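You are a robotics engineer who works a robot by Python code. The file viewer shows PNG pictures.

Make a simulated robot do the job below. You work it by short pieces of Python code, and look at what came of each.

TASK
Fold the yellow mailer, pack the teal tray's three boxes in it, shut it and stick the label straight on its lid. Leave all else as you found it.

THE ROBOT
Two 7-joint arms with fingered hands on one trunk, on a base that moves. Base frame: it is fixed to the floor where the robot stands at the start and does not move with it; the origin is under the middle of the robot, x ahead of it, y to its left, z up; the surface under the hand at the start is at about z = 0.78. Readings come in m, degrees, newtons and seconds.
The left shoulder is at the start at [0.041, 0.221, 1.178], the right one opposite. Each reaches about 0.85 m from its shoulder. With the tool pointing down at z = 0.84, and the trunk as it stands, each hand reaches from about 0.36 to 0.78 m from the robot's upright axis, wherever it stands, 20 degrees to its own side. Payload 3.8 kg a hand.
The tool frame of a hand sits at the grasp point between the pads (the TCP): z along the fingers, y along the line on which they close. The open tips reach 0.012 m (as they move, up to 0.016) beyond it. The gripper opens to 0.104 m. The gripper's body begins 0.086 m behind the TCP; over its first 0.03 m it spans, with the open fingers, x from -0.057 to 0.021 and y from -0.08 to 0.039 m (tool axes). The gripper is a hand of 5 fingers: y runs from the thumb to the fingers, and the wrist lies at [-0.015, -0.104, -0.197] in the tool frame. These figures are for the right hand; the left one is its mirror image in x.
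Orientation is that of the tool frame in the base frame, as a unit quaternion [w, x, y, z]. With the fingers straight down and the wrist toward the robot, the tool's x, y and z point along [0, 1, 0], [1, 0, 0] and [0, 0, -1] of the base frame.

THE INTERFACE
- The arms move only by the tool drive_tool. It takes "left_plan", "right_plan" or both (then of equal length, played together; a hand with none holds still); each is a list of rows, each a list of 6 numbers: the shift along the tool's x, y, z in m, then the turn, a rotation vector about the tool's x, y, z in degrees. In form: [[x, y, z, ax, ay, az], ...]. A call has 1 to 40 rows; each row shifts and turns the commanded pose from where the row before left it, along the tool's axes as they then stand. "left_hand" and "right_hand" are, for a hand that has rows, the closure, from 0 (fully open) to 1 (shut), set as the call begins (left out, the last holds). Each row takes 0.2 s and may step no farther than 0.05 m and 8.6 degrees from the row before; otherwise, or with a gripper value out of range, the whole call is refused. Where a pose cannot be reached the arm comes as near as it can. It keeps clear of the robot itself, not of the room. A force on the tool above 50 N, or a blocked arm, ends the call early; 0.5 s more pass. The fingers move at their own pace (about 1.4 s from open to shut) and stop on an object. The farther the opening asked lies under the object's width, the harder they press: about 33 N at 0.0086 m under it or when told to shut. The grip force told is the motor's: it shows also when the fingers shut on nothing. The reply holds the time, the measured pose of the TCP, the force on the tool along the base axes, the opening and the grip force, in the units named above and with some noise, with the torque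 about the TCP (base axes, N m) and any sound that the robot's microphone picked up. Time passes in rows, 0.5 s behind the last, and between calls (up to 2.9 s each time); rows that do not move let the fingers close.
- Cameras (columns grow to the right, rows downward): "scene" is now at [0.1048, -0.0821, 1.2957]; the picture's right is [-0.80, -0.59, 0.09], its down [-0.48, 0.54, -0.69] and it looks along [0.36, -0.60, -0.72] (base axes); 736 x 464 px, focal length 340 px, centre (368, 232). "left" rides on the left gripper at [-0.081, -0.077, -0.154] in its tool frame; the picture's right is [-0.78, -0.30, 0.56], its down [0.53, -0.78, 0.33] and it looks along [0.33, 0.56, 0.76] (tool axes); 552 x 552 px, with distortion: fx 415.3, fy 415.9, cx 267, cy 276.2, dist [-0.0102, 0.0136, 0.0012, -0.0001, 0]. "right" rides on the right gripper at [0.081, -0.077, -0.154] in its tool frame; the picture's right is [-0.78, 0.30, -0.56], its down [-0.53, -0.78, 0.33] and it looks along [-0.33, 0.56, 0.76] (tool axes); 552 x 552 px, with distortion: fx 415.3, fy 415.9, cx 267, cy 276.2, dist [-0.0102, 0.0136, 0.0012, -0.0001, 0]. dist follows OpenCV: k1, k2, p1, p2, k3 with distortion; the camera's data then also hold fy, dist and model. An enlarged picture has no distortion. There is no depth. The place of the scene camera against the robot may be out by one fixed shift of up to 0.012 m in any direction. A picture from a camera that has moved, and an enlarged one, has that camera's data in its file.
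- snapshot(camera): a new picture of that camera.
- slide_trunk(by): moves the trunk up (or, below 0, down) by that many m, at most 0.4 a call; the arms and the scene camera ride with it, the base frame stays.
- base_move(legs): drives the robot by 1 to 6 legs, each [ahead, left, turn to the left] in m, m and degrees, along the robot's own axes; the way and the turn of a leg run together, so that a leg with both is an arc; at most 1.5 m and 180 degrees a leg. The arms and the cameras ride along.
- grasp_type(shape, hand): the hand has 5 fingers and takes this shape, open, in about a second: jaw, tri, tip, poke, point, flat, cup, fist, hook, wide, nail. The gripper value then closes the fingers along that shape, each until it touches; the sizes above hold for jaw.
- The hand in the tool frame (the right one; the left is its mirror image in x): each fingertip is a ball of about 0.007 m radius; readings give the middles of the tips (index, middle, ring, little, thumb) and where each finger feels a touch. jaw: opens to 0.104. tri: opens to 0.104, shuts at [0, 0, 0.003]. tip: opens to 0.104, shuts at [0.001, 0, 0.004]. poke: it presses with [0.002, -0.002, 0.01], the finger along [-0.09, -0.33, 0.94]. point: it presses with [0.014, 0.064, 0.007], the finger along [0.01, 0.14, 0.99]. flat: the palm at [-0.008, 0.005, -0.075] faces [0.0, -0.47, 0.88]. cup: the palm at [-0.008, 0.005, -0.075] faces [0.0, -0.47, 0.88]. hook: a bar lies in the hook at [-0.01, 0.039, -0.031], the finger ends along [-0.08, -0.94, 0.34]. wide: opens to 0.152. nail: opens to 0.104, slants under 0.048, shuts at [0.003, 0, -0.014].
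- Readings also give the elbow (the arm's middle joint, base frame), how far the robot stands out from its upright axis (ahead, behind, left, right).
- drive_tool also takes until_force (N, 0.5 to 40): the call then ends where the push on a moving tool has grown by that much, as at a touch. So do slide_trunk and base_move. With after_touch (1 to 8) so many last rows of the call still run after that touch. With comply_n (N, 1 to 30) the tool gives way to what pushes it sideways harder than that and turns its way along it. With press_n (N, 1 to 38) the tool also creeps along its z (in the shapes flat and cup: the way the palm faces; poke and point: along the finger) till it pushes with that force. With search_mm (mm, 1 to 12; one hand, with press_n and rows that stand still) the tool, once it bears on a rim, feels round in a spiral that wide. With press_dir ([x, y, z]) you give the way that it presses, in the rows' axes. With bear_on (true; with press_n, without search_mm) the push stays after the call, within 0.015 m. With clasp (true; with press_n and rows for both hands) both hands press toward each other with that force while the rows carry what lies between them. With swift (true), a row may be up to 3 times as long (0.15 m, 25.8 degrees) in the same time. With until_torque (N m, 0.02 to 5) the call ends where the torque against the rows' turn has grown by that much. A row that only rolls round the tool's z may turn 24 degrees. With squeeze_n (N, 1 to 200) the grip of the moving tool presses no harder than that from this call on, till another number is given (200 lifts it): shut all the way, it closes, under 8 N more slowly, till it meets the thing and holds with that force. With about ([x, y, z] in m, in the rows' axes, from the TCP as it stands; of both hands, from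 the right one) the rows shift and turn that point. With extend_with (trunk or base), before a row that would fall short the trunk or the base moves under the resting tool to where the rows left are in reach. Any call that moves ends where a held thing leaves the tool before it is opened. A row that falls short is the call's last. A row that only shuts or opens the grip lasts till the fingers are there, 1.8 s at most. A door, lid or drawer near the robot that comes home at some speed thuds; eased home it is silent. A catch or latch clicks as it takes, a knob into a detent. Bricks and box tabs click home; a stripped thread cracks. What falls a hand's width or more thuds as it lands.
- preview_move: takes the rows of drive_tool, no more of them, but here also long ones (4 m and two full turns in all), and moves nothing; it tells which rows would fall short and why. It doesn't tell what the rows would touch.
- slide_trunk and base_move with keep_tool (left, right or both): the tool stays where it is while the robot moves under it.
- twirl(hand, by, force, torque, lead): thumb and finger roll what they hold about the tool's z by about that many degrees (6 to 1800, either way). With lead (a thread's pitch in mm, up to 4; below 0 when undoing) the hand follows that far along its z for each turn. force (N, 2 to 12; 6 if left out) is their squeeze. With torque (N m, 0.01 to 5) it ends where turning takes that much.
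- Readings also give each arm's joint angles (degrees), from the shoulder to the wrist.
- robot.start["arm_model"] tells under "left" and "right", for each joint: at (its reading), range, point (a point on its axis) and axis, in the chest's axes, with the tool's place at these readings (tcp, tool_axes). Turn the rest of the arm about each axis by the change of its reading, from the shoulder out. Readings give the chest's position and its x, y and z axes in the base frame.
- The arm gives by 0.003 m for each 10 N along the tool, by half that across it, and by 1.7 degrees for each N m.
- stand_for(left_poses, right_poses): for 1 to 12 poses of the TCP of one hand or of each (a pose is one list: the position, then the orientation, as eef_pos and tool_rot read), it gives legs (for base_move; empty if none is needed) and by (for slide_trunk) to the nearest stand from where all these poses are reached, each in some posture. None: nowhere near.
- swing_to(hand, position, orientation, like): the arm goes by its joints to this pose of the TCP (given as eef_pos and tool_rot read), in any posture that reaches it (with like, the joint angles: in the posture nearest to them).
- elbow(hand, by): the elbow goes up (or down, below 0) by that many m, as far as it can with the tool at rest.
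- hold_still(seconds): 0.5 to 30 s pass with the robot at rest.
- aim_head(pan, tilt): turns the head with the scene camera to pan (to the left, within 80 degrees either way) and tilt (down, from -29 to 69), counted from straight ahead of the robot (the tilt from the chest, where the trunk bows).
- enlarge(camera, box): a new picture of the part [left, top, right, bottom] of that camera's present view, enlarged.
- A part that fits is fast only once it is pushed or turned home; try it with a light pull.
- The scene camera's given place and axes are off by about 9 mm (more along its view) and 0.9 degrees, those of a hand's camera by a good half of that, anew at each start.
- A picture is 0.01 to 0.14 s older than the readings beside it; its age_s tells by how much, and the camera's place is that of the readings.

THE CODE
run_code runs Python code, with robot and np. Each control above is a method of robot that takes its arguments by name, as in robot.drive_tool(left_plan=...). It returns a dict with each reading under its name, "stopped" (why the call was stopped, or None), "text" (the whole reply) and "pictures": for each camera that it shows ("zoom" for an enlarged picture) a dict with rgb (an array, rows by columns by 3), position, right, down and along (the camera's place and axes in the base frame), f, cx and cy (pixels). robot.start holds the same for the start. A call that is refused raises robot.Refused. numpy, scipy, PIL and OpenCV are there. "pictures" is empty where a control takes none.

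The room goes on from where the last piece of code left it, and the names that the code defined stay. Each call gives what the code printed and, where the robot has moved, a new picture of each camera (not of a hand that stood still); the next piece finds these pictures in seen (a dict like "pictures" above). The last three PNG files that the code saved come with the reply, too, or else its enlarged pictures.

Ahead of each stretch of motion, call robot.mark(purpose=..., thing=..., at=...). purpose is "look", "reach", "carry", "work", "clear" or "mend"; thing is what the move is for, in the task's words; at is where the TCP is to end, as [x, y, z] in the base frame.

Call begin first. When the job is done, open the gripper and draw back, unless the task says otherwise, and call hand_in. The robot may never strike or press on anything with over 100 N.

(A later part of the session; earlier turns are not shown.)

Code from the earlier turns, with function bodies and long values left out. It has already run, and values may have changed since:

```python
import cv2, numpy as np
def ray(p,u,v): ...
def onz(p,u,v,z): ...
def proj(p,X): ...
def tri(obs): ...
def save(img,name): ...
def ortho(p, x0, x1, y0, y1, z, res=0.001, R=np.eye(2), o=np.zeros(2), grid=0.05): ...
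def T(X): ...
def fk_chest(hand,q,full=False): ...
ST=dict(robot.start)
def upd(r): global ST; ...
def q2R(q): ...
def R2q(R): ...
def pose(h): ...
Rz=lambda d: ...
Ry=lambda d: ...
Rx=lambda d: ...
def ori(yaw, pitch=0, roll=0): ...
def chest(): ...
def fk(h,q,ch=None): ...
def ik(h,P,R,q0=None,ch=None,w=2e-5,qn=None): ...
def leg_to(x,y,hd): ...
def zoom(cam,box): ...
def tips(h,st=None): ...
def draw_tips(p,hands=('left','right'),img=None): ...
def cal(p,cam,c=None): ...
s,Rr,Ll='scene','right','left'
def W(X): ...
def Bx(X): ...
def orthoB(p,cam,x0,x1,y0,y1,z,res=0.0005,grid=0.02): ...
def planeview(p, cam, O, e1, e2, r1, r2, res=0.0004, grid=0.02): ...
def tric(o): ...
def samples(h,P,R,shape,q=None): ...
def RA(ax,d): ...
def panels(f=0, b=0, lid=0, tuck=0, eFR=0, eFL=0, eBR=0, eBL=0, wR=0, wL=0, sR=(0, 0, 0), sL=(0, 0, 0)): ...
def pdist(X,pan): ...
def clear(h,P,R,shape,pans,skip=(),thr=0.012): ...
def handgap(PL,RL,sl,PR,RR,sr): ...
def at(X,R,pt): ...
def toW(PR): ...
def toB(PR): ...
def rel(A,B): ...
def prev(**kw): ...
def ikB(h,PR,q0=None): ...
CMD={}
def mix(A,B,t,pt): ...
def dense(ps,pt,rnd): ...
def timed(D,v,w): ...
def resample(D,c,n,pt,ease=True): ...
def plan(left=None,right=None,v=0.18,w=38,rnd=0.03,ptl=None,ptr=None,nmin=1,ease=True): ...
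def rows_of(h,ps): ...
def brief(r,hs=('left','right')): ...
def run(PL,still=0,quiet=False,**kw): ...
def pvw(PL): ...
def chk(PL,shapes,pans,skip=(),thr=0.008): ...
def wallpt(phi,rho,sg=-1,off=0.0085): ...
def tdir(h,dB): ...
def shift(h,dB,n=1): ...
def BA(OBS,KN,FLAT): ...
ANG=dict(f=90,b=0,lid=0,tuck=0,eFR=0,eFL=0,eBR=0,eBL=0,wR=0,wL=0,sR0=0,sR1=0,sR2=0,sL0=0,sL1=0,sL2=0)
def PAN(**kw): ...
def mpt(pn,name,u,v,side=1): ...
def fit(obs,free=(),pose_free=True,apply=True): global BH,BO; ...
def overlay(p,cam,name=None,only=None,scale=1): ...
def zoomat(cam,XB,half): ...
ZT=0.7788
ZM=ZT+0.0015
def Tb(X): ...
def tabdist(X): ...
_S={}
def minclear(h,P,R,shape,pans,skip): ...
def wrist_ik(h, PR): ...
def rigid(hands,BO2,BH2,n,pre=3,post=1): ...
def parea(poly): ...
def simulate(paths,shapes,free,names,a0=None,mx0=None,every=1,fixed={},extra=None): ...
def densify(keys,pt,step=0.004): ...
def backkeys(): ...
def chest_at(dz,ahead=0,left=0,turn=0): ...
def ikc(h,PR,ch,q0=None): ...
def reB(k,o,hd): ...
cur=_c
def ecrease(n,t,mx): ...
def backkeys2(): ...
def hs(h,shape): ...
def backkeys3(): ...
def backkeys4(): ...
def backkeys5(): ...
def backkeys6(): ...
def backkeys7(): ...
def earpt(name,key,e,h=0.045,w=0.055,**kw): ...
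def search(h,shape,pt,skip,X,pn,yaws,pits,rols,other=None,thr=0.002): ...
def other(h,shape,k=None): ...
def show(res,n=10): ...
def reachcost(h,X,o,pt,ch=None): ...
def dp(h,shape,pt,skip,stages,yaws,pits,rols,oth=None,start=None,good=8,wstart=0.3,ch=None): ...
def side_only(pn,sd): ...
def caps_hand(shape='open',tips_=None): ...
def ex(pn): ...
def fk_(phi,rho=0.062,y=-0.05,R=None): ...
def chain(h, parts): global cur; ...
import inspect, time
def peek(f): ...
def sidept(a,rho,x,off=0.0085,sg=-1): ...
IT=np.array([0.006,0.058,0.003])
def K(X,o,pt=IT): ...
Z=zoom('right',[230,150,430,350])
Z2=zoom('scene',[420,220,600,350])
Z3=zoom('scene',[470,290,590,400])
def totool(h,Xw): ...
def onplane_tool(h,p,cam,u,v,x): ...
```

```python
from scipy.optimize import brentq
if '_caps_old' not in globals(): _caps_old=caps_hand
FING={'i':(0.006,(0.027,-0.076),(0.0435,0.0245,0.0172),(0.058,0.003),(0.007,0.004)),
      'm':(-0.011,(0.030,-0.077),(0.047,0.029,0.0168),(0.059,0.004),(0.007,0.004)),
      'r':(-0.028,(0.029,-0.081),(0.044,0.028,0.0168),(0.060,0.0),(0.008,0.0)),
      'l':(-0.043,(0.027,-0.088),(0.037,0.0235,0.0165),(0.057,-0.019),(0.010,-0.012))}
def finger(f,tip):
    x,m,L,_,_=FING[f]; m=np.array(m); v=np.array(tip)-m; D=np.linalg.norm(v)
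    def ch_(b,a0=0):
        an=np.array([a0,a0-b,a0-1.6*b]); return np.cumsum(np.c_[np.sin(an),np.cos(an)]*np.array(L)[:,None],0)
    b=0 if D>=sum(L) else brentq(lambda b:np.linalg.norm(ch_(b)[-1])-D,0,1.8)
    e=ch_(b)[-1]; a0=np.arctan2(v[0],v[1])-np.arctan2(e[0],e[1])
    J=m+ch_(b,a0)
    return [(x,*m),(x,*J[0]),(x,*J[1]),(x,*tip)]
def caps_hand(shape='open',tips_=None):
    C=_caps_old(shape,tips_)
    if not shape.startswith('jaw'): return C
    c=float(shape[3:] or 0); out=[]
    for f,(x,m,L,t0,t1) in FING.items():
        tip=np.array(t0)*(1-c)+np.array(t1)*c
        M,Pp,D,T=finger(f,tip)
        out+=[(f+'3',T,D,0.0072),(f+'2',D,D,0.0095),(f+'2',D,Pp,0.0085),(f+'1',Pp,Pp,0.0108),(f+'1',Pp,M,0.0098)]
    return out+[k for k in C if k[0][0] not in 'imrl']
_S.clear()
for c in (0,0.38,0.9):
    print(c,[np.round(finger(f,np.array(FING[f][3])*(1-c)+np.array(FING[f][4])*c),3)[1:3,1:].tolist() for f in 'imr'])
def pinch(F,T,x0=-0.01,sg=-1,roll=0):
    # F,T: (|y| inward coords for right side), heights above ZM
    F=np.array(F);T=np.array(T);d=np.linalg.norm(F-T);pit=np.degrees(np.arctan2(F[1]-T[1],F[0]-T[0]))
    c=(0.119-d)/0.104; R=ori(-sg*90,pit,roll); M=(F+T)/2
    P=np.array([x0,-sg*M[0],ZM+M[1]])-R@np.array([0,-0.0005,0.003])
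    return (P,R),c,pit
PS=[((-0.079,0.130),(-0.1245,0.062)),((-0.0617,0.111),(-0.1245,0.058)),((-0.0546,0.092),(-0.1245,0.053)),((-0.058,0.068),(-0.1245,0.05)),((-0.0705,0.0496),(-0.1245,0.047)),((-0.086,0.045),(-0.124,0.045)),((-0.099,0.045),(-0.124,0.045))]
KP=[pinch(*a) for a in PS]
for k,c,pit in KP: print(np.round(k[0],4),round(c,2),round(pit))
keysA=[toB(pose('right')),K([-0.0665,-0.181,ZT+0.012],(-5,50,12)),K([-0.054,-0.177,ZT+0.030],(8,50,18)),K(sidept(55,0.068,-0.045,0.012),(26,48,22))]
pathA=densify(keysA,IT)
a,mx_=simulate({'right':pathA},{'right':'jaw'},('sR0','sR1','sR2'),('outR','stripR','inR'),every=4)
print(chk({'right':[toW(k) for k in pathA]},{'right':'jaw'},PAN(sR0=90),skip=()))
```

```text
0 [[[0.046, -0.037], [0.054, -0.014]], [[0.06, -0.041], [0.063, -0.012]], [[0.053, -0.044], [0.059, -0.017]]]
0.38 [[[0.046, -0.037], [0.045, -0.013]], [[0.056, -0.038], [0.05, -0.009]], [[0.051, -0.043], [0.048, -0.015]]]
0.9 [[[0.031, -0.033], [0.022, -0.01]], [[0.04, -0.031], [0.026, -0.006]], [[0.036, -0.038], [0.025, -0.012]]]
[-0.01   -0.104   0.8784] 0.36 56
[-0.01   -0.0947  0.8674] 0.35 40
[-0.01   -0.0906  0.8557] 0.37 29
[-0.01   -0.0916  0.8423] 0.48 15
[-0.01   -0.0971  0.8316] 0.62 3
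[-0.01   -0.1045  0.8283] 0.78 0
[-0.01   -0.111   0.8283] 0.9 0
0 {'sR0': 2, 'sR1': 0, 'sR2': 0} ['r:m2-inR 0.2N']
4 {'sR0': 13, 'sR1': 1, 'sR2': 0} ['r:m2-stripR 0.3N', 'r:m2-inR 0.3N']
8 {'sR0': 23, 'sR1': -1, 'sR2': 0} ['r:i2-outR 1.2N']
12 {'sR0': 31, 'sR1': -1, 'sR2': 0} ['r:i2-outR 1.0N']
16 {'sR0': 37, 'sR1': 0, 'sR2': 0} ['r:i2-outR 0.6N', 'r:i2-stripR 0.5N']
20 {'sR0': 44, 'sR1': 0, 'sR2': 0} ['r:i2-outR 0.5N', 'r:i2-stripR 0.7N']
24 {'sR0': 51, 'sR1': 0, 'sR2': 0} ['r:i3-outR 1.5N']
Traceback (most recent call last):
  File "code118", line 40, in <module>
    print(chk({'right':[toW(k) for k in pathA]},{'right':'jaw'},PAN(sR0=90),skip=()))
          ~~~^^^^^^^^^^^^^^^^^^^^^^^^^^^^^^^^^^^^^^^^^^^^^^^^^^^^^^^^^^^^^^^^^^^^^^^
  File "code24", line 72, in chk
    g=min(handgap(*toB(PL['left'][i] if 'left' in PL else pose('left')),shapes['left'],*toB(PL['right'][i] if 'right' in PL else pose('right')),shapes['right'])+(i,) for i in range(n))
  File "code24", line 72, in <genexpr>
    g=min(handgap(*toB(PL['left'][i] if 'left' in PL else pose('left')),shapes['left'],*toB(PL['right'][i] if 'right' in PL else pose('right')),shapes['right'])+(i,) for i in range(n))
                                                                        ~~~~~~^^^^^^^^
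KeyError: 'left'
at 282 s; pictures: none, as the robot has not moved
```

```python
IT36=np.array([0.006,0.0396,0.0034])
keysB=[keysA[-1],K(sidept(72,0.072,-0.036,0.011),(42,52,20),IT36),K([-0.026,-0.127,ZM+0.098],(62,56,13),IT36),K([-0.018,-0.110,ZM+0.130],(80,58,5),IT36),KP[0][0],KP[1][0],KP[2][0]]
pathB=densify(keysB,IT36)
a2,mx2=simulate({'right':pathB},{'right':'jaw0.36'},('sR0','sR1','sR2'),('outR','stripR','inR'),a0=a,mx0=mx_,every=4)
pn0={k:v for k,v in PAN().items() if k not in('outR','stripR','inR')}
print(chk({'right':[toW(k) for k in pathA]},{'right':'jaw','left':'jaw0.3'},pn0))
print(chk({'right':[toW(k) for k in pathB]},{'right':'jaw0.36','left':'jaw0.3'},pn0,thr=0.012))
PA=chain('right',[(keysA[1:],dict(ptr=IT,v=0.06,w=25)),(keysB[1:],dict(ptr=IT36,v=0.06,w=28))])
print([len(p_['right']) for p_ in PA] if isinstance(PA,list) else PA.keys())
```

```text
Traceback (most recent call last):
  File "code119", line 5, in <module>
    a2,mx2=simulate({'right':pathB},{'right':'jaw0.36'},('sR0','sR1','sR2'),('outR','stripR','inR'),a0=a,mx0=mx_,every=4)
           ~~~~~~~~^^^^^^^^^^^^^^^^^^^^^^^^^^^^^^^^^^^^^^^^^^^^^^^^^^^^^^^^^^^^^^^^^^^^^^^^^^^^^^^^^^^^^^^^^^^^^^^^^^^^^^
  File "code51", line 12, in simulate
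    a=np.array([(a0 or {}).get(n,ANG[n]) for n in free],float); mx={n:(mx0 or {}).get(n,max(0,a[i]/0.58)) for i,n in enumerate(free)}
                 ^^^^^^^^
ValueError: The truth value of an array with more than one element is ambiguous. Use a.any() or a.all()
at 282 s; pictures: none, as the robot has not moved
```

```python
FR=('sR0','sR1','sR2'); NR=('outR','stripR','inR')
a2,mx2=simulate({'right':pathB},{'right':'jaw0.36'},FR,NR,a0=dict(zip(FR,a)),mx0=mx_,every=4)
pn0={k:v for k,v in PAN().items() if k not in NR}
print(chk({'right':[toW(k) for k in pathA]},{'right':'jaw','left':'jaw0.3'},pn0))
print(chk({'right':[toW(k) for k in pathB]},{'right':'jaw0.36','left':'jaw0.3'},pn0,thr=0.012))
PA=chain('right',[(keysA[1:],dict(ptr=IT,v=0.06,w=25)),(keysB[1:],dict(ptr=IT36,v=0.06,w=28))])
print([len(p_['right']) for p_ in PA] if isinstance(PA,list) else PA.keys())
```

```text
0 {'sR0': 46, 'sR1': 2, 'sR2': 1} ['r:i2-outR 0.3N', 'r:i2-stripR 0.3N', 'r:i1-inR 0.4N']
4 {'sR0': 55, 'sR1': 0, 'sR2': 0} ['r:i2-outR 0.3N', 'r:i2-stripR 1.1N']
8 {'sR0': 63, 'sR1': 2, 'sR2': 0} ['r:i3-outR 0.1N', 'r:i2-stripR 0.7N', 'r:i2-inR 0.6N']
12 {'sR0': 72, 'sR1': 0, 'sR2': 0} ['r:i3-outR 1.6N', 'r:i3-stripR 0.2N']
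16 {'sR0': 80, 'sR1': 3, 'sR2': 0} ['r:i3-stripR 1.0N', 'r:i3-inR 0.7N']
20 {'sR0': 84, 'sR1': 7, 'sR2': 4} ['r:i3-inR 1.6N']
24 {'sR0': 85, 'sR1': 15, 'sR2': 8} ['r:i3-inR 1.4N']
28 {'sR0': 79, 'sR1': 24, 'sR2': 18} ['r:i3-inR 1.2N']
32 {'sR0': 75, 'sR1': 29, 'sR2': 24} ['r:i3-inR 1.0N']
36 {'sR0': 79, 'sR1': 31, 'sR2': 27} ['r:t3-outR 0.4N', 'r:m3-inR 0.9N']
40 {'sR0': 88, 'sR1': 29, 'sR2': 24} ['r:t3-outR 1.0N', 'r:m3-inR 0.8N']
44 {'sR0': 88, 'sR1': 36, 'sR2': 31} ['r:t3-outR 0.8N', 'r:m3-inR 1.1N']
48 {'sR0': 88, 'sR1': 43, 'sR2': 38} ['r:t3-outR 1.0N', 'r:m3-inR 1.3N']
51 {'sR0': 87, 'sR1': 49, 'sR2': 44} ['r:t3-outR 1.2N', 'r:m3-inR 1.3N']
near: {'r:m3-bench': (2, 0), 'r:r3-bench': (2, 3), 'r:i3-bench': (5, 0)} gap: (153, 'm1', 'i3', 24)
near: {'r:t3-earFR': (-2, 44), 'r:t3-bench': (4, 13), 'r:t2-earFR': (7, 51), 'r:i3-earFR': (11, 17)} gap: (50, 'm1', 'm3', 51)
Traceback (most recent call last):
  File "code120", line 8, in <module>
    print([len(p_['right']) for p_ in PA] if isinstance(PA,list) else PA.keys())
               ~~^^^^^^^^^
TypeError: tuple indices must be integers or slices, not str
at 282 s; pictures: none, as the robot has not moved
```

```python
keysB=[keysA[-1],K(sidept(72,0.072,-0.038,0.011),(40,47,18),IT36),K([-0.028,-0.127,ZM+0.100],(62,53,12),IT36),K([-0.018,-0.110,ZM+0.130],(80,58,5),IT36),KP[0][0],KP[1][0],KP[2][0]]
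pathB=densify(keysB,IT36)
print(chk({'right':[toW(k) for k in pathB]},{'right':'jaw0.36','left':'jaw0.3'},pn0,thr=0.012))
PA=chain('right',[(keysA[1:],dict(ptr=IT,v=0.06,w=25)),(keysB[1:],dict(ptr=IT36,v=0.06,w=28))])
print(len(PA)); print(pvw({'right':PA}))
PA2=chain('right',[(keysA[1:],dict(ptr=IT,v=0.1,w=38)),(keysB[1:]+[k[0] for k in KP[3:]],dict(ptr=IT36,v=0.1,w=38))])
print(len(PA2)); print(pvw({'right':PA2}))
```

```text
near: {'r:t3-earFR': (-2, 44), 'r:t2-earFR': (7, 51), 'r:i3-earFR': (11, 18)} gap: (50, 'm1', 'm3', 51)
31
31 rows: every row is in reach
27
27 rows: every row is in reach
at 284 s; pictures: scene
```

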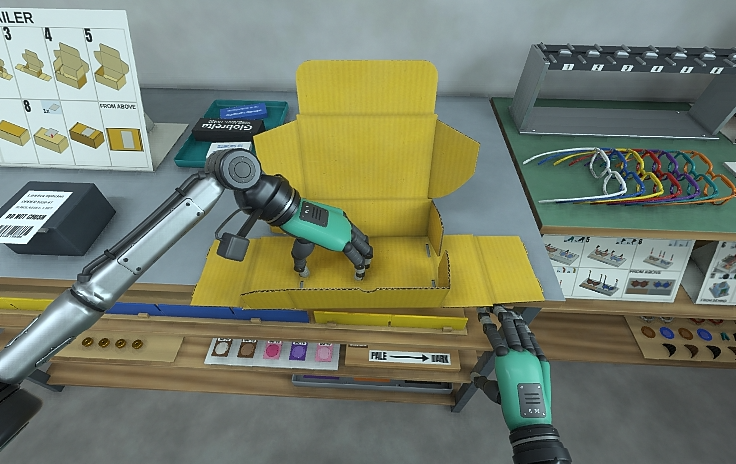

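```python
PA=plan(right=keysA[1:],ptr=IT,v=0.06,w=25,rnd=0.012)
robot.mark(purpose='work',thing='yellow mailer: fold up the right side wall',at=[float(v) for v in toW(KP[2][0])[0]])
r=run(PA)
```

```text
t=287.1 stop=None
 r tcp[-0.0766 -0.1877  0.7877] idx[-0.044  -0.1646  0.8309] thb[-0.1122 -0.2051  0.7418] F[ 0.9 -1.7 -1.3] w=0.0976 g=0.0 q=[-1, 72, -40, 108, 37, 34, 25]
  >left_still pressing with: 22
  >left_touch: [-, [0.0086, 0.045, 0.0114], -, -, [-0.0042, -0.0499, 0.0113]]
  >right_touch: [[0.0099, 0.0648, 0.0075], -, -, -, -]
  >right joints allow a turn about the tool's z of: [40.0, -240.0]
at 287 s; pictures: scene, right
```

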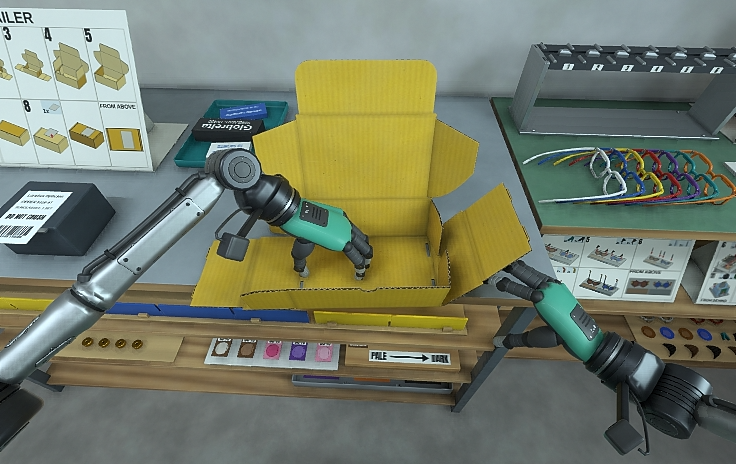

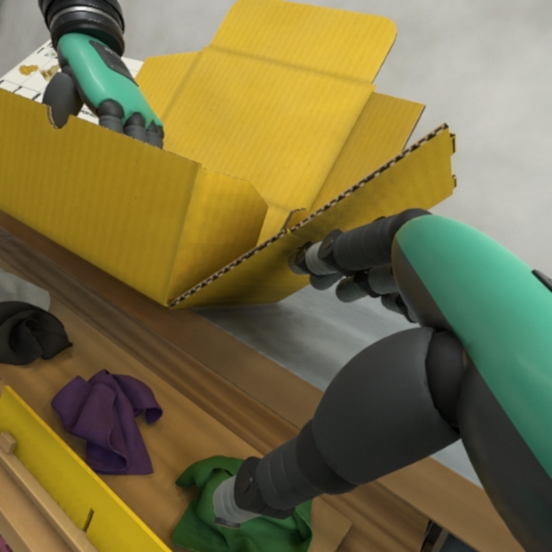

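```python
ANG.update(sR0=51,sR1=0,sR2=0)
Z=zoom('scene',[380,100,560,320]); overlay(Z,'scene','a.png')
Z2=robot.snapshot(camera='right')['pictures']['right']; overlay(Z2,'right','b.png',scale=1.5)
def pansamp(pan,n=15):
    o,e1,e2,nn,poly=pan; poly=np.array(poly); pts=[]
    for a_,b_ in zip(poly,np.roll(poly,-1,0)):
        for t in np.linspace(0,1,n): q=a_+(b_-a_)*t; pts.append(np.array(o)+q[0]*np.array(e1)+q[1]*np.array(e2))
    return np.array(pts)
def pangap(pn,a_,b_): return round(1000*(min(pdist(pansamp(pn[a_]),pn[b_]).min(),pdist(pansamp(pn[b_]),pn[a_]).min())-0.0015),1)
for an in [(63,2,0),(72,0,0),(80,3,0),(84,7,4),(85,15,8),(79,24,18),(75,29,24),(88,36,31),(87,49,44)]:
    pn=PAN(**dict(zip(FR,an))); print(an,{k:pangap(pn,'inR',k) for k in('wingR','lid','back','earBR','earFR')})
```

```text
(63, 2, 0) {'wingR': np.float64(19.6), 'lid': np.float64(51.9), 'back': np.float64(44.4), 'earBR': np.float64(31.1), 'earFR': np.float64(31.8)}
(72, 0, 0) {'wingR': np.float64(2.2), 'lid': np.float64(41.4), 'back': np.float64(34.8), 'earBR': np.float64(19.5), 'earFR': np.float64(21.0)}
(80, 3, 0) {'wingR': np.float64(6.4), 'lid': np.float64(32.2), 'back': np.float64(27.0), 'earBR': np.float64(9.3), 'earFR': np.float64(10.4)}
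(84, 7, 4) {'wingR': np.float64(9.3), 'lid': np.float64(27.9), 'back': np.float64(23.9), 'earBR': np.float64(3.7), 'earFR': np.float64(4.6)}
(85, 15, 8) {'wingR': np.float64(10.4), 'lid': np.float64(26.4), 'back': np.float64(23.0), 'earBR': np.float64(1.4), 'earFR': np.float64(2.6)}
(79, 24, 18) {'wingR': np.float64(8.8), 'lid': np.float64(29.0), 'back': np.float64(26.2), 'earBR': np.float64(7.4), 'earFR': np.float64(8.6)}
(75, 29, 24) {'wingR': np.float64(8.1), 'lid': np.float64(29.3), 'back': np.float64(28.5), 'earBR': np.float64(10.0), 'earFR': np.float64(11.3)}
(88, 36, 31) {'wingR': np.float64(12.7), 'lid': np.float64(22.1), 'back': np.float64(21.1), 'earBR': np.float64(-0.1), 'earFR': np.float64(0.6)}
(87, 49, 44) {'wingR': np.float64(12.7), 'lid': np.float64(21.0), 'back': np.float64(20.7), 'earBR': np.float64(-0.8), 'earFR': np.float64(-0.3)}
at 287 s; pictures: a.png, b.png
```

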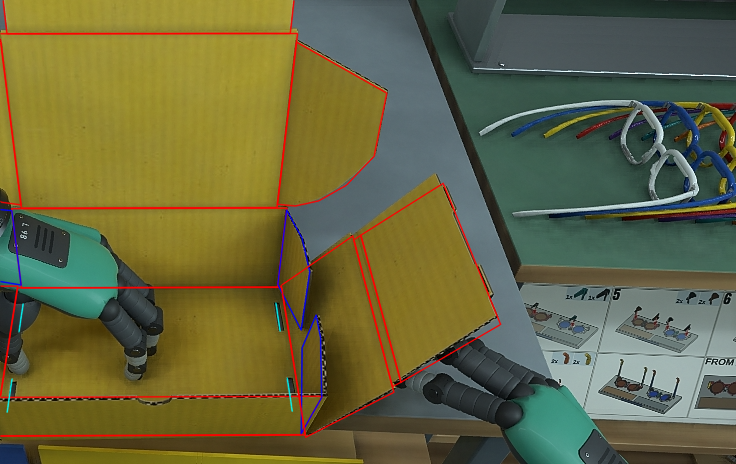

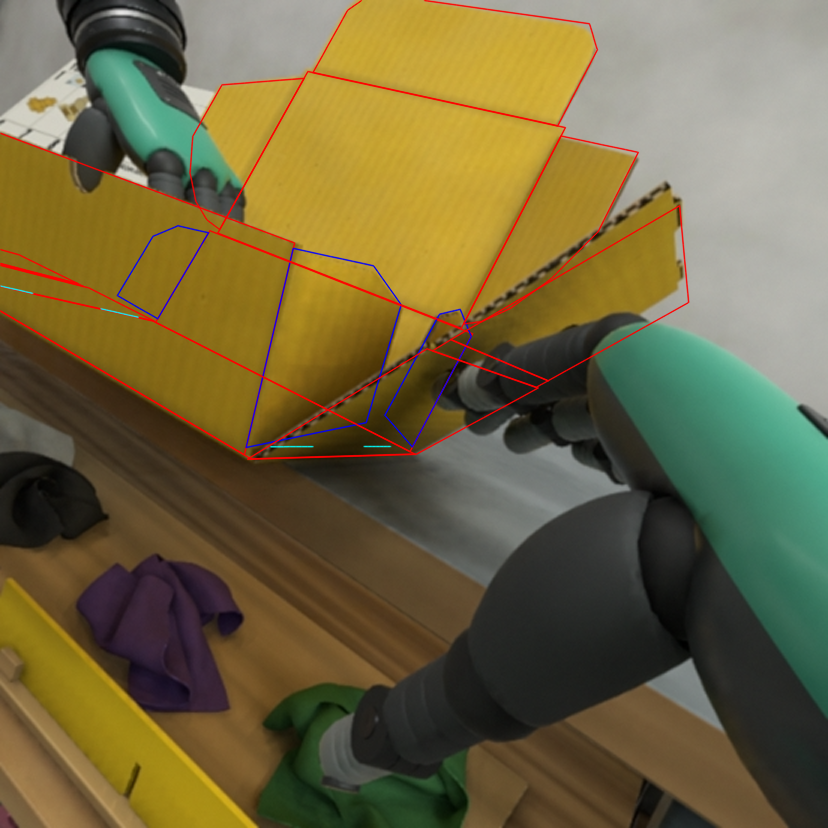

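```python
PB=plan(right=keysB[1:5],ptr=IT36,v=0.06,w=28,rnd=0.015)
r=run(PB,right_hand=0.36)
```

```text
t=290.9 stop=None
 r tcp[-0.0105 -0.1044  0.8821] idx[-0.0162 -0.0787  0.914 ] thb[-0.0108 -0.1245  0.8462] F[-0.1 -1.5  0.5] w=0.0662 g=0.0 q=[50, 50, -62, 78, -16, 69, 72]
  >left_still pressing with: 22
  >left_touch: [-, [0.0093, 0.0443, 0.0121], -, -, [-0.0041, -0.049, 0.0109]]
  >right_touch: [-, [-0.0071, 0.0396, 0.012], -, -, -]
  >right joints allow a turn about the tool's z of: [80.0, -270.0]
at 291 s; pictures: scene, right
```

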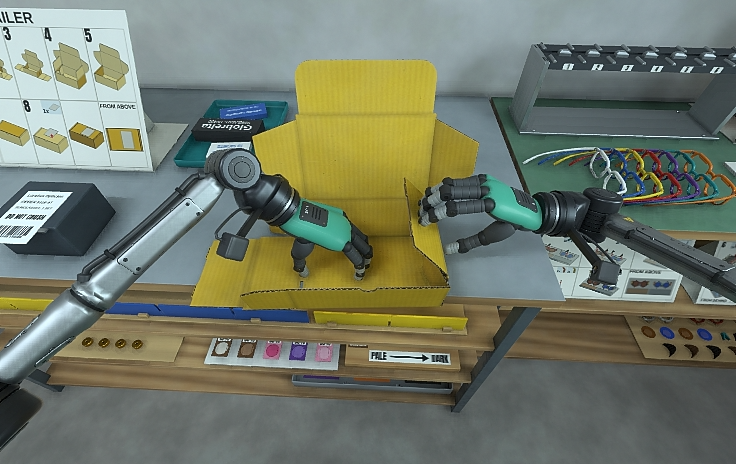

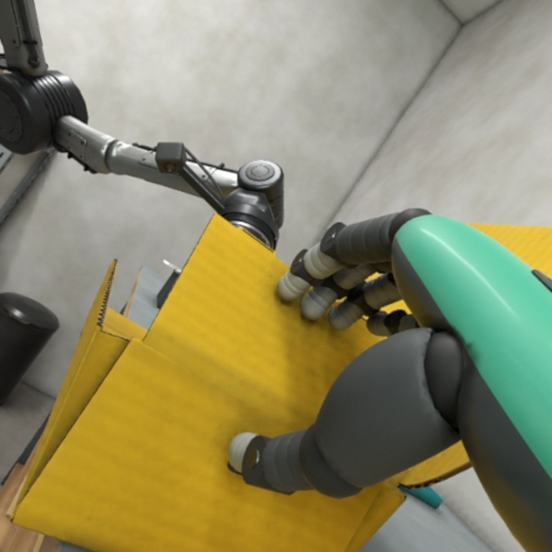

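```python
print(toB(cur('right'))[0], toB(pose('right'))[0], ST['right_fingertips'])
ANG.update(sR0=88,sR1=25,sR2=22)
Z=zoom('scene',[370,160,520,320]); overlay(Z,'scene','a.png')
Z2=robot.snapshot(camera='right')['pictures']['right']; overlay(Z2,'right','b.png',scale=1.5)
Z3=robot.snapshot(camera='left')['pictures']['left']; overlay(Z3,'left','c.png',scale=1.5)
```

```text
[-0.01   -0.104   0.8784] [-0.0105 -0.1044  0.8821] [[0.0056, 0.0408, 0.0039], [-0.0101, 0.0387, 0.0028], [-0.0277, 0.0408, 0.0003], [-0.0417, 0.0432, -0.0112], [0.0004, -0.0411, 0.0029]]
at 291 s; pictures: a.png, b.png, c.png
```

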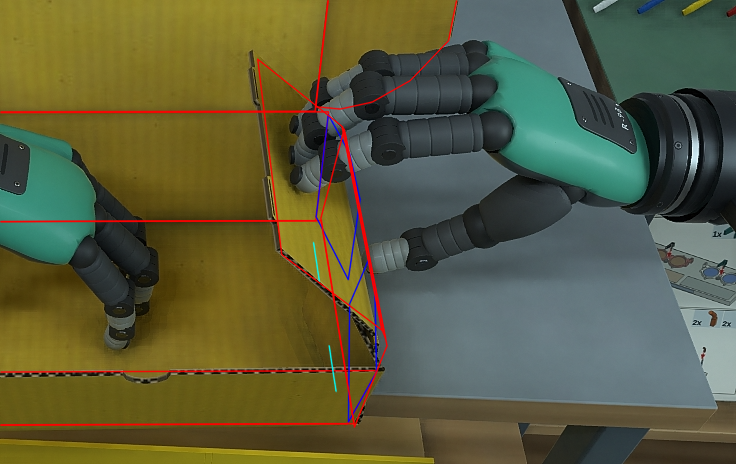

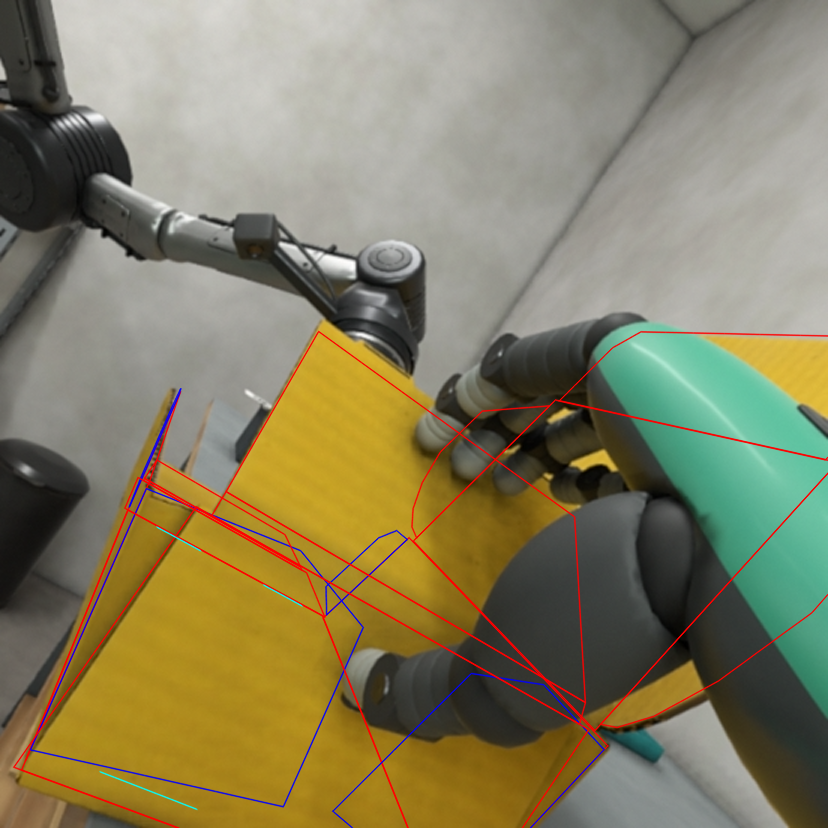

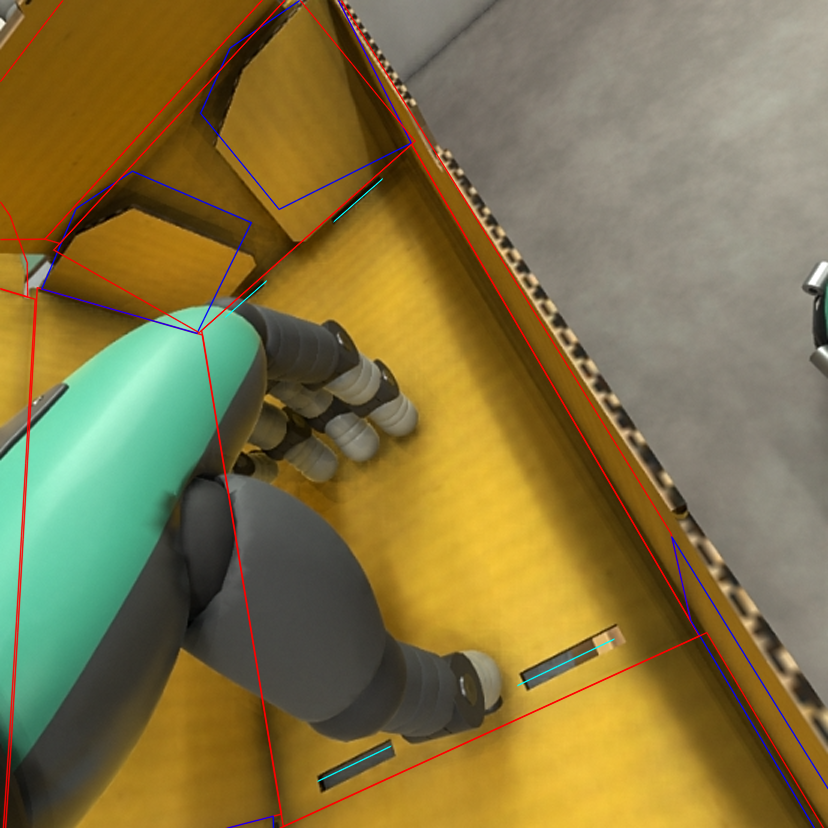

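```python
obs=[(Z3,Ll,297/1.5,241/1.5,('earFR',0.006,0.068,0)),(Z3,Ll,217/1.5,148/1.5,('earFR',0.061,0.068,0)),(Z3,Ll,133/1.5,208/1.5,('earBR',0.061,0.068,0)),(Z3,Ll,255/1.5,257/1.5,('earBR',0.006,0.068,0)),(Z,s,381,369,('front',-0.111,0.0778,0)),(Z,s,327,112,('back',-0.111,0.0778,1))]
fit(obs,free=('f','b','eFR','eBR'),pose_free=False)
CMD.pop('right',None)
PB=plan(right=[KP[1][0],KP[2][0]],v=0.05,w=25,rnd=0.01)
r=run(PB)
print(ST['right_fingertips'])
Z=zoom('scene',[370,160,520,320]); save(Z['rgb'],'a.png')
Z3=zoom('left',[0,0,300,300]); save(Z3['rgb'],'c.png')
```

```text
moved [-0. -0.] turn 0.00 {'f': 79.4, 'b': 74.9, 'eFR': 108.5, 'eBR': 104.1} res mm [1.2 0.6 0.6 0.7 2.  0.8]
t=293.0 stop=None
 r tcp[-0.0098 -0.0917  0.8555] idx[-0.0153 -0.0542  0.872 ] thb[-0.0104 -0.1261  0.8329] F[0.5 0.1 2.3] w=0.0667 g=0.1 q=[65, 54, -74, 91, -41, 54, 94]
  >left_still pressing with: 22
  >left_touch: [-, [0.0085, 0.042, 0.0124], -, -, [-0.0035, -0.0501, 0.0111]]
  >right_touch: [-, [-0.0095, 0.0403, 0.0123], -, -, -]
  >right joints allow a turn about the tool's z of: [40.0, -300.0]
[[0.0056, 0.0408, 0.0039], [-0.0108, 0.0395, 0.0042], [-0.0277, 0.0408, 0.0003], [-0.0417, 0.0432, -0.0112], [0.0004, -0.0411, 0.0029]]
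at 293 s; pictures: scene, right, a.png, c.png
```

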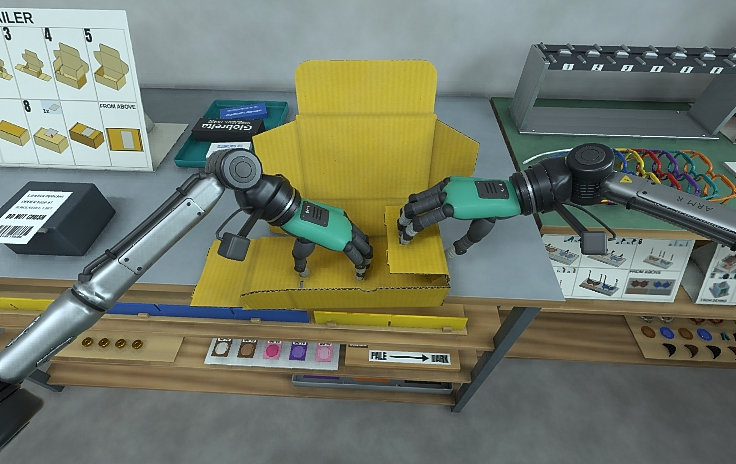

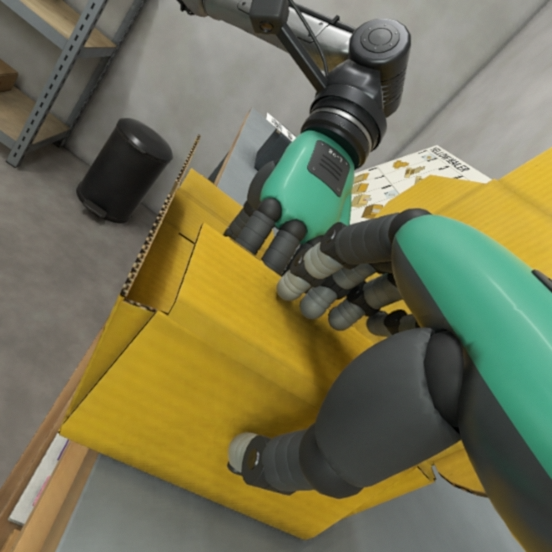

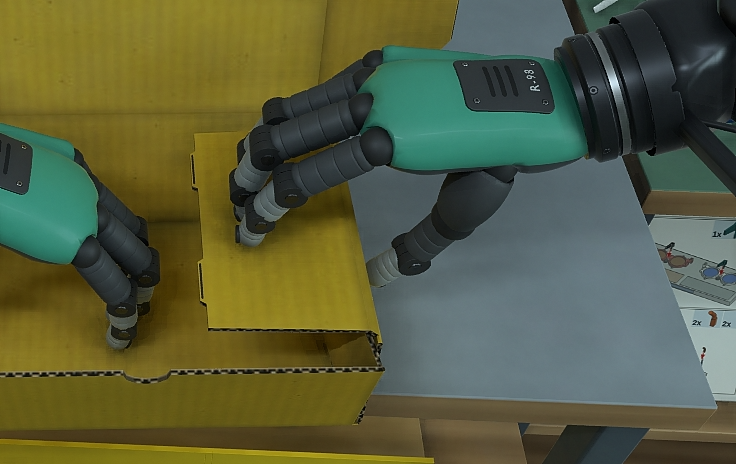

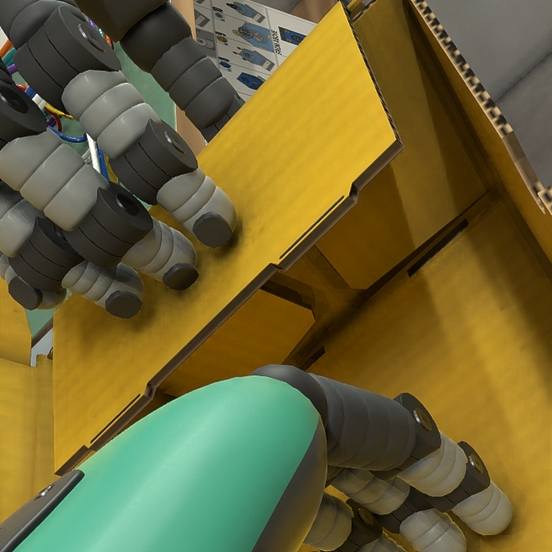

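```python
Z2=zoom('right',[40,180,320,460]); 
ANG.update(sR0=90,sR1=45,sR2=45)
Zr=seen['right']
obs=[(Z,s,208,329,('inR',-0.065,0.0745,0)),(Z,s,195,134,('inR',0.065,0.0745,-1)),(Zr,Rr,157,311,('outR',-0.0735,0.0785,0)),(Zr,Rr,203,224,('inR',-0.065,0.0745,0)),(Zr,Rr,61,433,('outR',-0.0735,0,0)),(Z3,Ll,400,146,('inR',-0.065,0.0745,0)),(Z3,Ll,57,470,('inR',0.065,0.0745,0))]
fit(obs,free=FR,pose_free=False)
overlay(Z2,'right','a.png',scale=1.5); overlay(Z3,'left','b.png',scale=1.5)
```

```text
moved [ 0. -0.] turn 0.00 {'sR0': 90.7, 'sR1': 80.8, 'sR2': 6.0} res mm [1.6 1.5 2.7 0.7 4.5 0.7 2.6]
at 293 s; pictures: a.png, b.png
```

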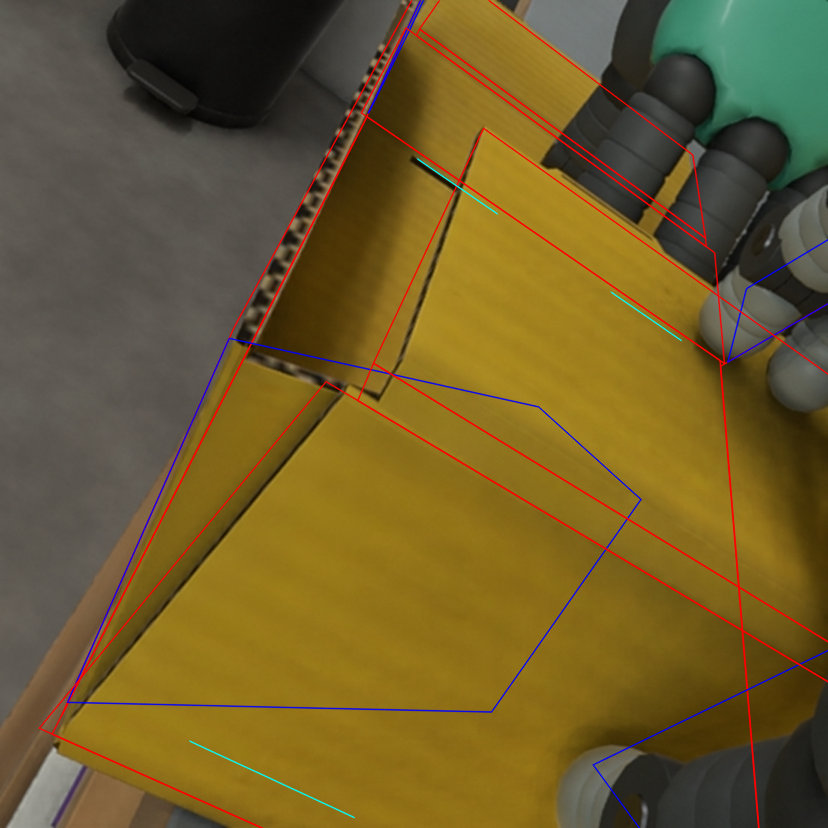

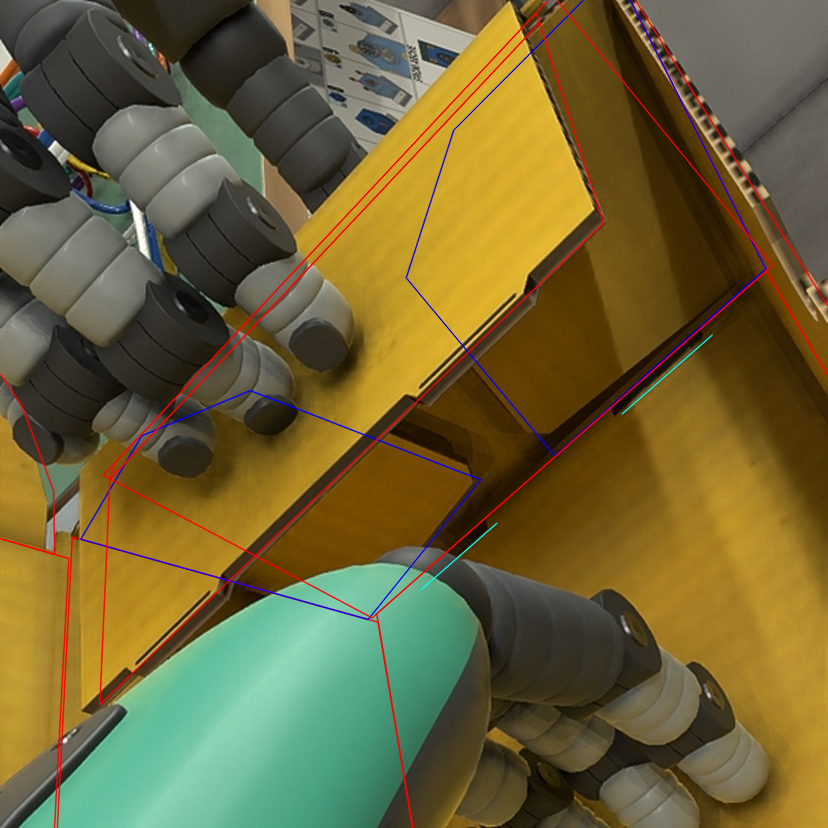

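```python
robot.mark(purpose='work',thing='yellow mailer: roll the right inner wall down over the ears',at=[float(v) for v in toW(KP[-1][0])[0]])
def mixk(a_,b_,t): return mix(a_,b_,t)
k1=mix(KP[3][0],KP[4][0],0.5)
r=run(plan(right=[KP[3][0],k1],v=0.04,w=22,rnd=0.005),right_hand=0.48,squeeze_n=14)
print(ST['right_fingertips'])
Z=zoom('scene',[370,160,520,320]); save(Z['rgb'],'a.png')
Z3=zoom('left',[0,0,300,300]); save(Z3['rgb'],'c.png')
```

```text
Traceback (most recent call last):
  File "code128", line 4, in <module>
    k1=mix(KP[3][0],KP[4][0],0.5)
TypeError: mix() missing 1 required positional argument: 'pt'
at 293 s; pictures: none, as the robot has not moved
```

```python
k1=mix(KP[3][0],KP[4][0],0.5,np.zeros(3))
print(k1)
r=run(plan(right=[KP[3][0],k1],v=0.04,w=22,rnd=0.005),right_hand=0.48,squeeze_n=14)
print(ST['right_fingertips'])
Z=zoom('scene',[370,160,520,320]); save(Z['rgb'],'a.png')
Z3=zoom('left',[0,0,300,300]); save(Z3['rgb'],'c.png')
```

```text
(array([-0.01  , -0.0943,  0.837 ]), array([[-1.    ,  0.    ,  0.    ],
       [ 0.    ,  0.9878,  0.1556],
       [ 0.    ,  0.1556, -0.9878]]))
t=294.9 stop=None
 r tcp[-0.0104 -0.0944  0.8453] idx[-0.0166 -0.059   0.8472] thb[-0.0106 -0.1282  0.8365] F[-1.2  2.7 17.4] w=0.0561 g=0.1 q=[78, 52, -85, 96, -62, 52, 116]
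  >left_still pressing with: 22
  >left_touch: [-, [0.0082, 0.0443, 0.0115], -, -, [-0.0028, -0.0489, 0.011]]
  >right_touch: [[0.0053, 0.0323, 0.0075], [-0.0112, 0.0359, 0.0115], -, -, -]
  >right joints allow a turn about the tool's z of: [30.0, -310.0]
[[0.0064, 0.0352, 0.0042], [-0.0106, 0.0369, 0.0034], [-0.0269, 0.0327, -0.0005], [-0.0416, 0.0382, -0.0112], [0.0002, -0.0348, 0.0028]]
at 295 s; pictures: scene, right, a.png, c.png
```

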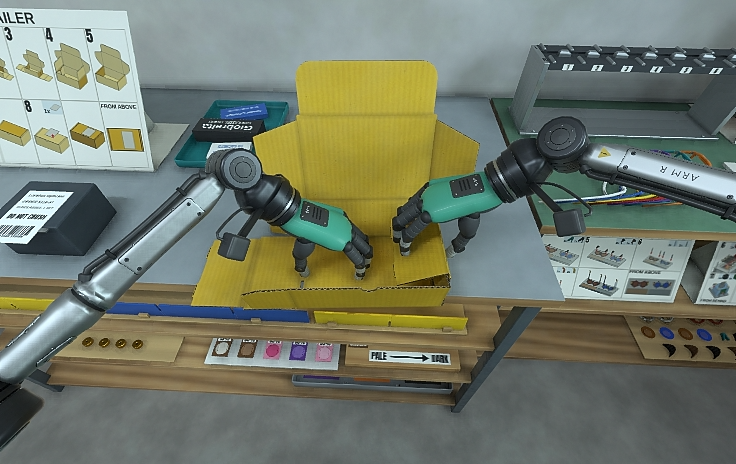

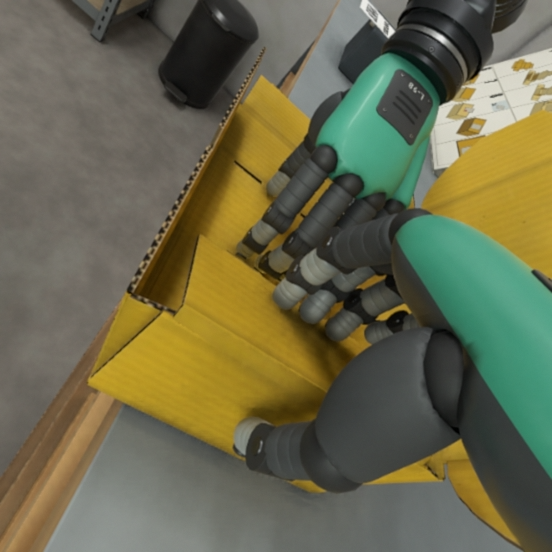

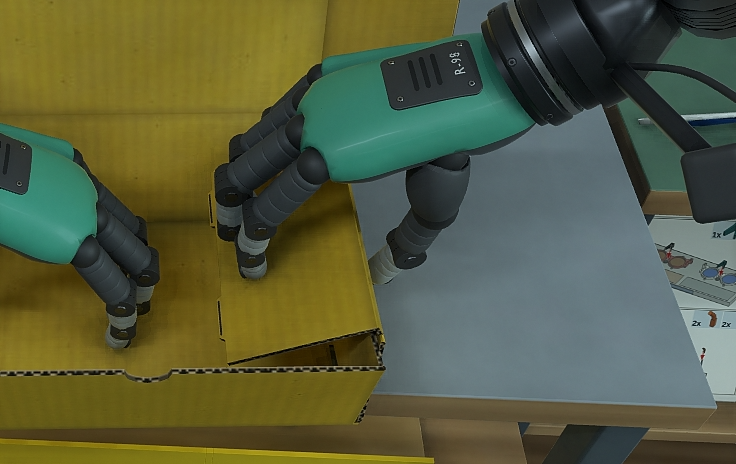

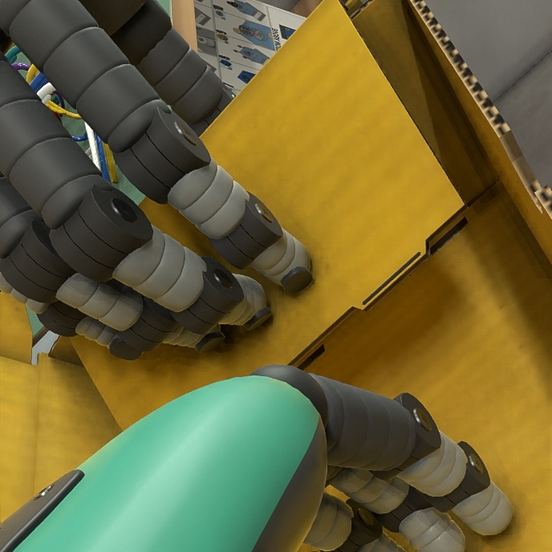

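```python
Za=zoom('right',[100,260,220,380]); save(Za['rgb'],'a.png')
Zb=zoom('scene',[415,255,465,305]); save(Zb['rgb'],'b.png')
Zc=zoom('left',[160,0,290,130]); save(Zc['rgb'],'c.png')
Zr=seen['right']
obs=[(Z,s,228,363,('inR',-0.065,0.0745,0)),(Zr,Rr,162,311,('outR',-0.0735,0.0785,0)),(Zr,Rr,199,235,('inR',-0.065,0.0745,0)),(Zr,Rr,88,383,('outR',-0.0735,0,0)),(Z3,Ll,465,206,('inR',-0.065,0.0745,0)),(Zr,Rr,175,314,('inR',-0.069,0,0))]
ANG.update(sR0=90,sR1=55,sR2=60)
fit(obs,free=FR,pose_free=False)
```

```text
moved [ 0. -0.] turn 0.00 {'sR0': 86.1, 'sR1': 92.2, 'sR2': 24.6} res mm [0.4 3.1 1.1 4.  1.9 1.9]
at 295 s; pictures: a.png, b.png, c.png
```

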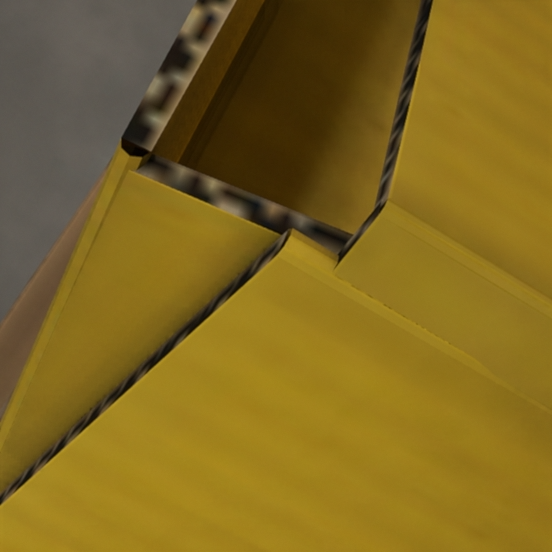

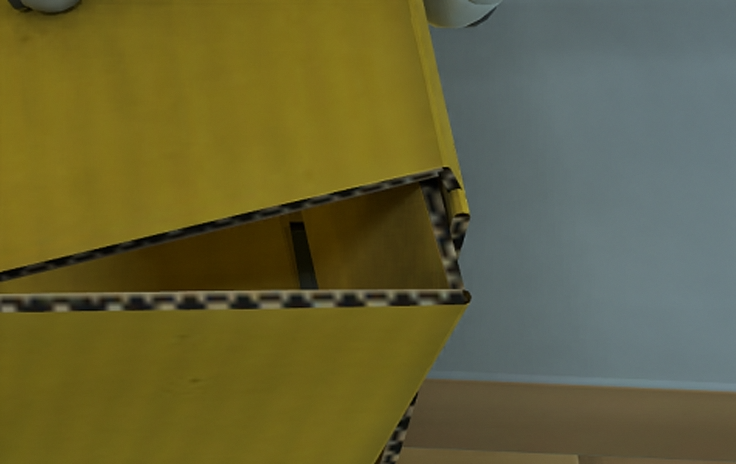

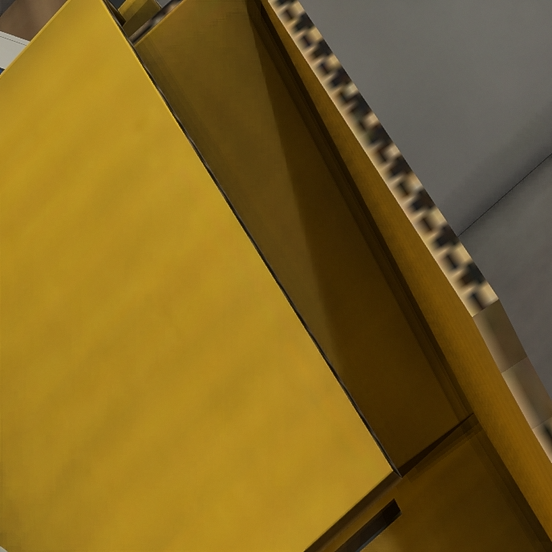

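```python
ANG.update(sR0=92,sR1=28,sR2=84,eFR=103,eBR=102)
MTL=np.array([0.011,0.059,0.004])
def RyB(a): 
    a=np.radians(a); return np.array([[np.cos(a),0,np.sin(a)],[0,1,0],[-np.sin(a),0,np.cos(a)]])
def KLf(xf,tilt,dz=0,yf=0.035,yaw=-28):
    R=RyB(tilt)@ori(yaw,0); return at([xf,yf,ZT+0.003+0.007+dz],R,MTL)
for xf in (-0.008,-0.004,0.0):
  for tilt,f in ((-8,79.4),(-4,79.4),(0,90),(4,90),(7,90)):
    k=KLf(xf,tilt); c=clear('left',*k,'jaw',PAN(f=f),thr=0.015)
    print(xf,tilt,f,{a:b for a,b in c.items() if 'base' not in a and 'bench' not in a}, c.get('t3-bench'), c.get('i3-base'),c.get('r3-base'))
print(ikB('left',KLf(-0.004,-7)),ikB('left',KLf(-0.004,6)))
```

```text
-0.008 -8 79.4 {'t1-front': 2, 'palm-front': 4} None 0 5
-0.008 -4 79.4 {'t1-front': -2, 'palm-front': 11, 't2-front': 13} None 0 4
-0.008 0 90 {'t1-front': 8, 'palm-front': 9} None 1 4
-0.008 4 90 {'t1-front': 5} None 1 3
-0.008 7 90 {'t1-front': 3, 't2-front': 13} None 2 3
-0.004 -8 79.4 {'t1-front': -2, 'palm-front': 5, 't2-front': 14} None 0 5
-0.004 -4 79.4 {'t1-front': -6, 't2-front': 9, 'palm-front': 12} None 0 4
-0.004 0 90 {'t1-front': 4, 'palm-front': 11} None 1 4
-0.004 4 90 {'t1-front': 1, 't2-front': 13} None 1 3
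-0.004 7 90 {'t1-front': -1, 't2-front': 9} None 2 3
0.0 -8 79.4 {'t1-front': -6, 'palm-front': 7, 't2-front': 10} None 0 5
0.0 -4 79.4 {'t1-front': -10, 't2-front': 6, 'palm-front': 14} None 0 4
0.0 0 90 {'t1-front': 0, 't2-front': 12, 'palm-front': 13} None 1 4
0.0 4 90 {'t1-front': -3, 't2-front': 9} None 1 3
0.0 7 90 {'t1-front': -5, 't2-front': 5} None 2 3
(array([  3.,  15., -27., 126.,   4., -72.,   5.]), np.float64(0.0), np.float64(0.0)) (array([ 17.,  20., -30., 121.,  20., -86.,  14.]), np.float64(0.0), np.float64(0.0))
at 295 s; pictures: none, as the robot has not moved
```

```python
print([ (j['range']) for j in robot.start['arm_model']['left']['joints']] if 'joints' in robot.start['arm_model']['left'] else robot.start['arm_model']['left'])
kL0=KLf(-0.008,-8); kL1=KLf(-0.008,9.5)
Pl,Rl=toB(pose('left'))
keysL=[(Pl+[0,0,0.03],Rl),(np.array([-0.018,0.058,ZT+0.095]),ori(-78,0)),KLf(-0.010,-7,0.098,yf=0.033),KLf(-0.009,-8,0.05),KLf(-0.008,-8,0.008)]
CMD.pop('left',None)
PL=plan(left=keysL,v=0.14,w=38,rnd=0.02)
print(len(PL['left']),chk(PL,{'left':'jaw','right':'jaw0.48'},PAN(),thr=0.012))
print(chk({'left':PL['left'][:7]},{'left':'jaw0.3','right':'jaw0.48'},PAN(),thr=0.012))
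PLx={'left':PL['left']+[toW(mix(kL0,kL1,t,MTL)) for t in (0,0.33,0.66,1)]}
print(pvw(PLx))
```

```text
{'at': [50.89, 5.67, -43.43, 101.26, 9.62, -102.84, 45.08], 'range': [[-66.0, 170.0], [-23.0, 147.0], [-147.0, 147.0], [2.0, 144.0], [-164.0, 164.0], [-115.0, 115.0], [-172.0, 172.0]], 'point': [[0.0398, 0.1522, 0.0002], [0.0398, 0.2212, 0.0002], [0.1074, 0.2299, -0.0548], [0.2804, 0.2298, -0.1676], [0.3425, 0.1563, -0.1164], [0.4206, 0.0024, 0.0249], [0.4583, 0.0024, -0.0152]], 'axis': [[0.0, -1.0, 0.0001], [0.6307, 0.0001, 0.776], [-0.7722, -0.0988, 0.6276], [-0.3778, -0.7227, -0.5787], [-0.3502, 0.6902, -0.6333], [-0.5157, -0.7064, -0.4847], [-0.6845, -0.0005, 0.729]], 'slides': [False, False, False, False, False, False, False], 'tcp': [0.5457, -0.0125, -0.16], 'tool_axes': [[-0.0007, 1.0, 0.0], [0.9942, 0.0006, 0.108], [0.108, 0.0001, -0.9942]]}
15 near: {'l:t1-front': (3, 14), 'l:t3-front': (8, 7), 'l:m3-base': (8, 14), 'l:i3-base': (8, 14), 'l:palm-front': (11, 14), 'l:m3-bench': (11, 14), 'l:i3-bench': (11, 14)} gap: (25, 'm1', 'm1', 2)
near: {} gap: (28, 'm1', 'm1', 2)
19 rows: every row is in reach
at 295 s; pictures: scene
```

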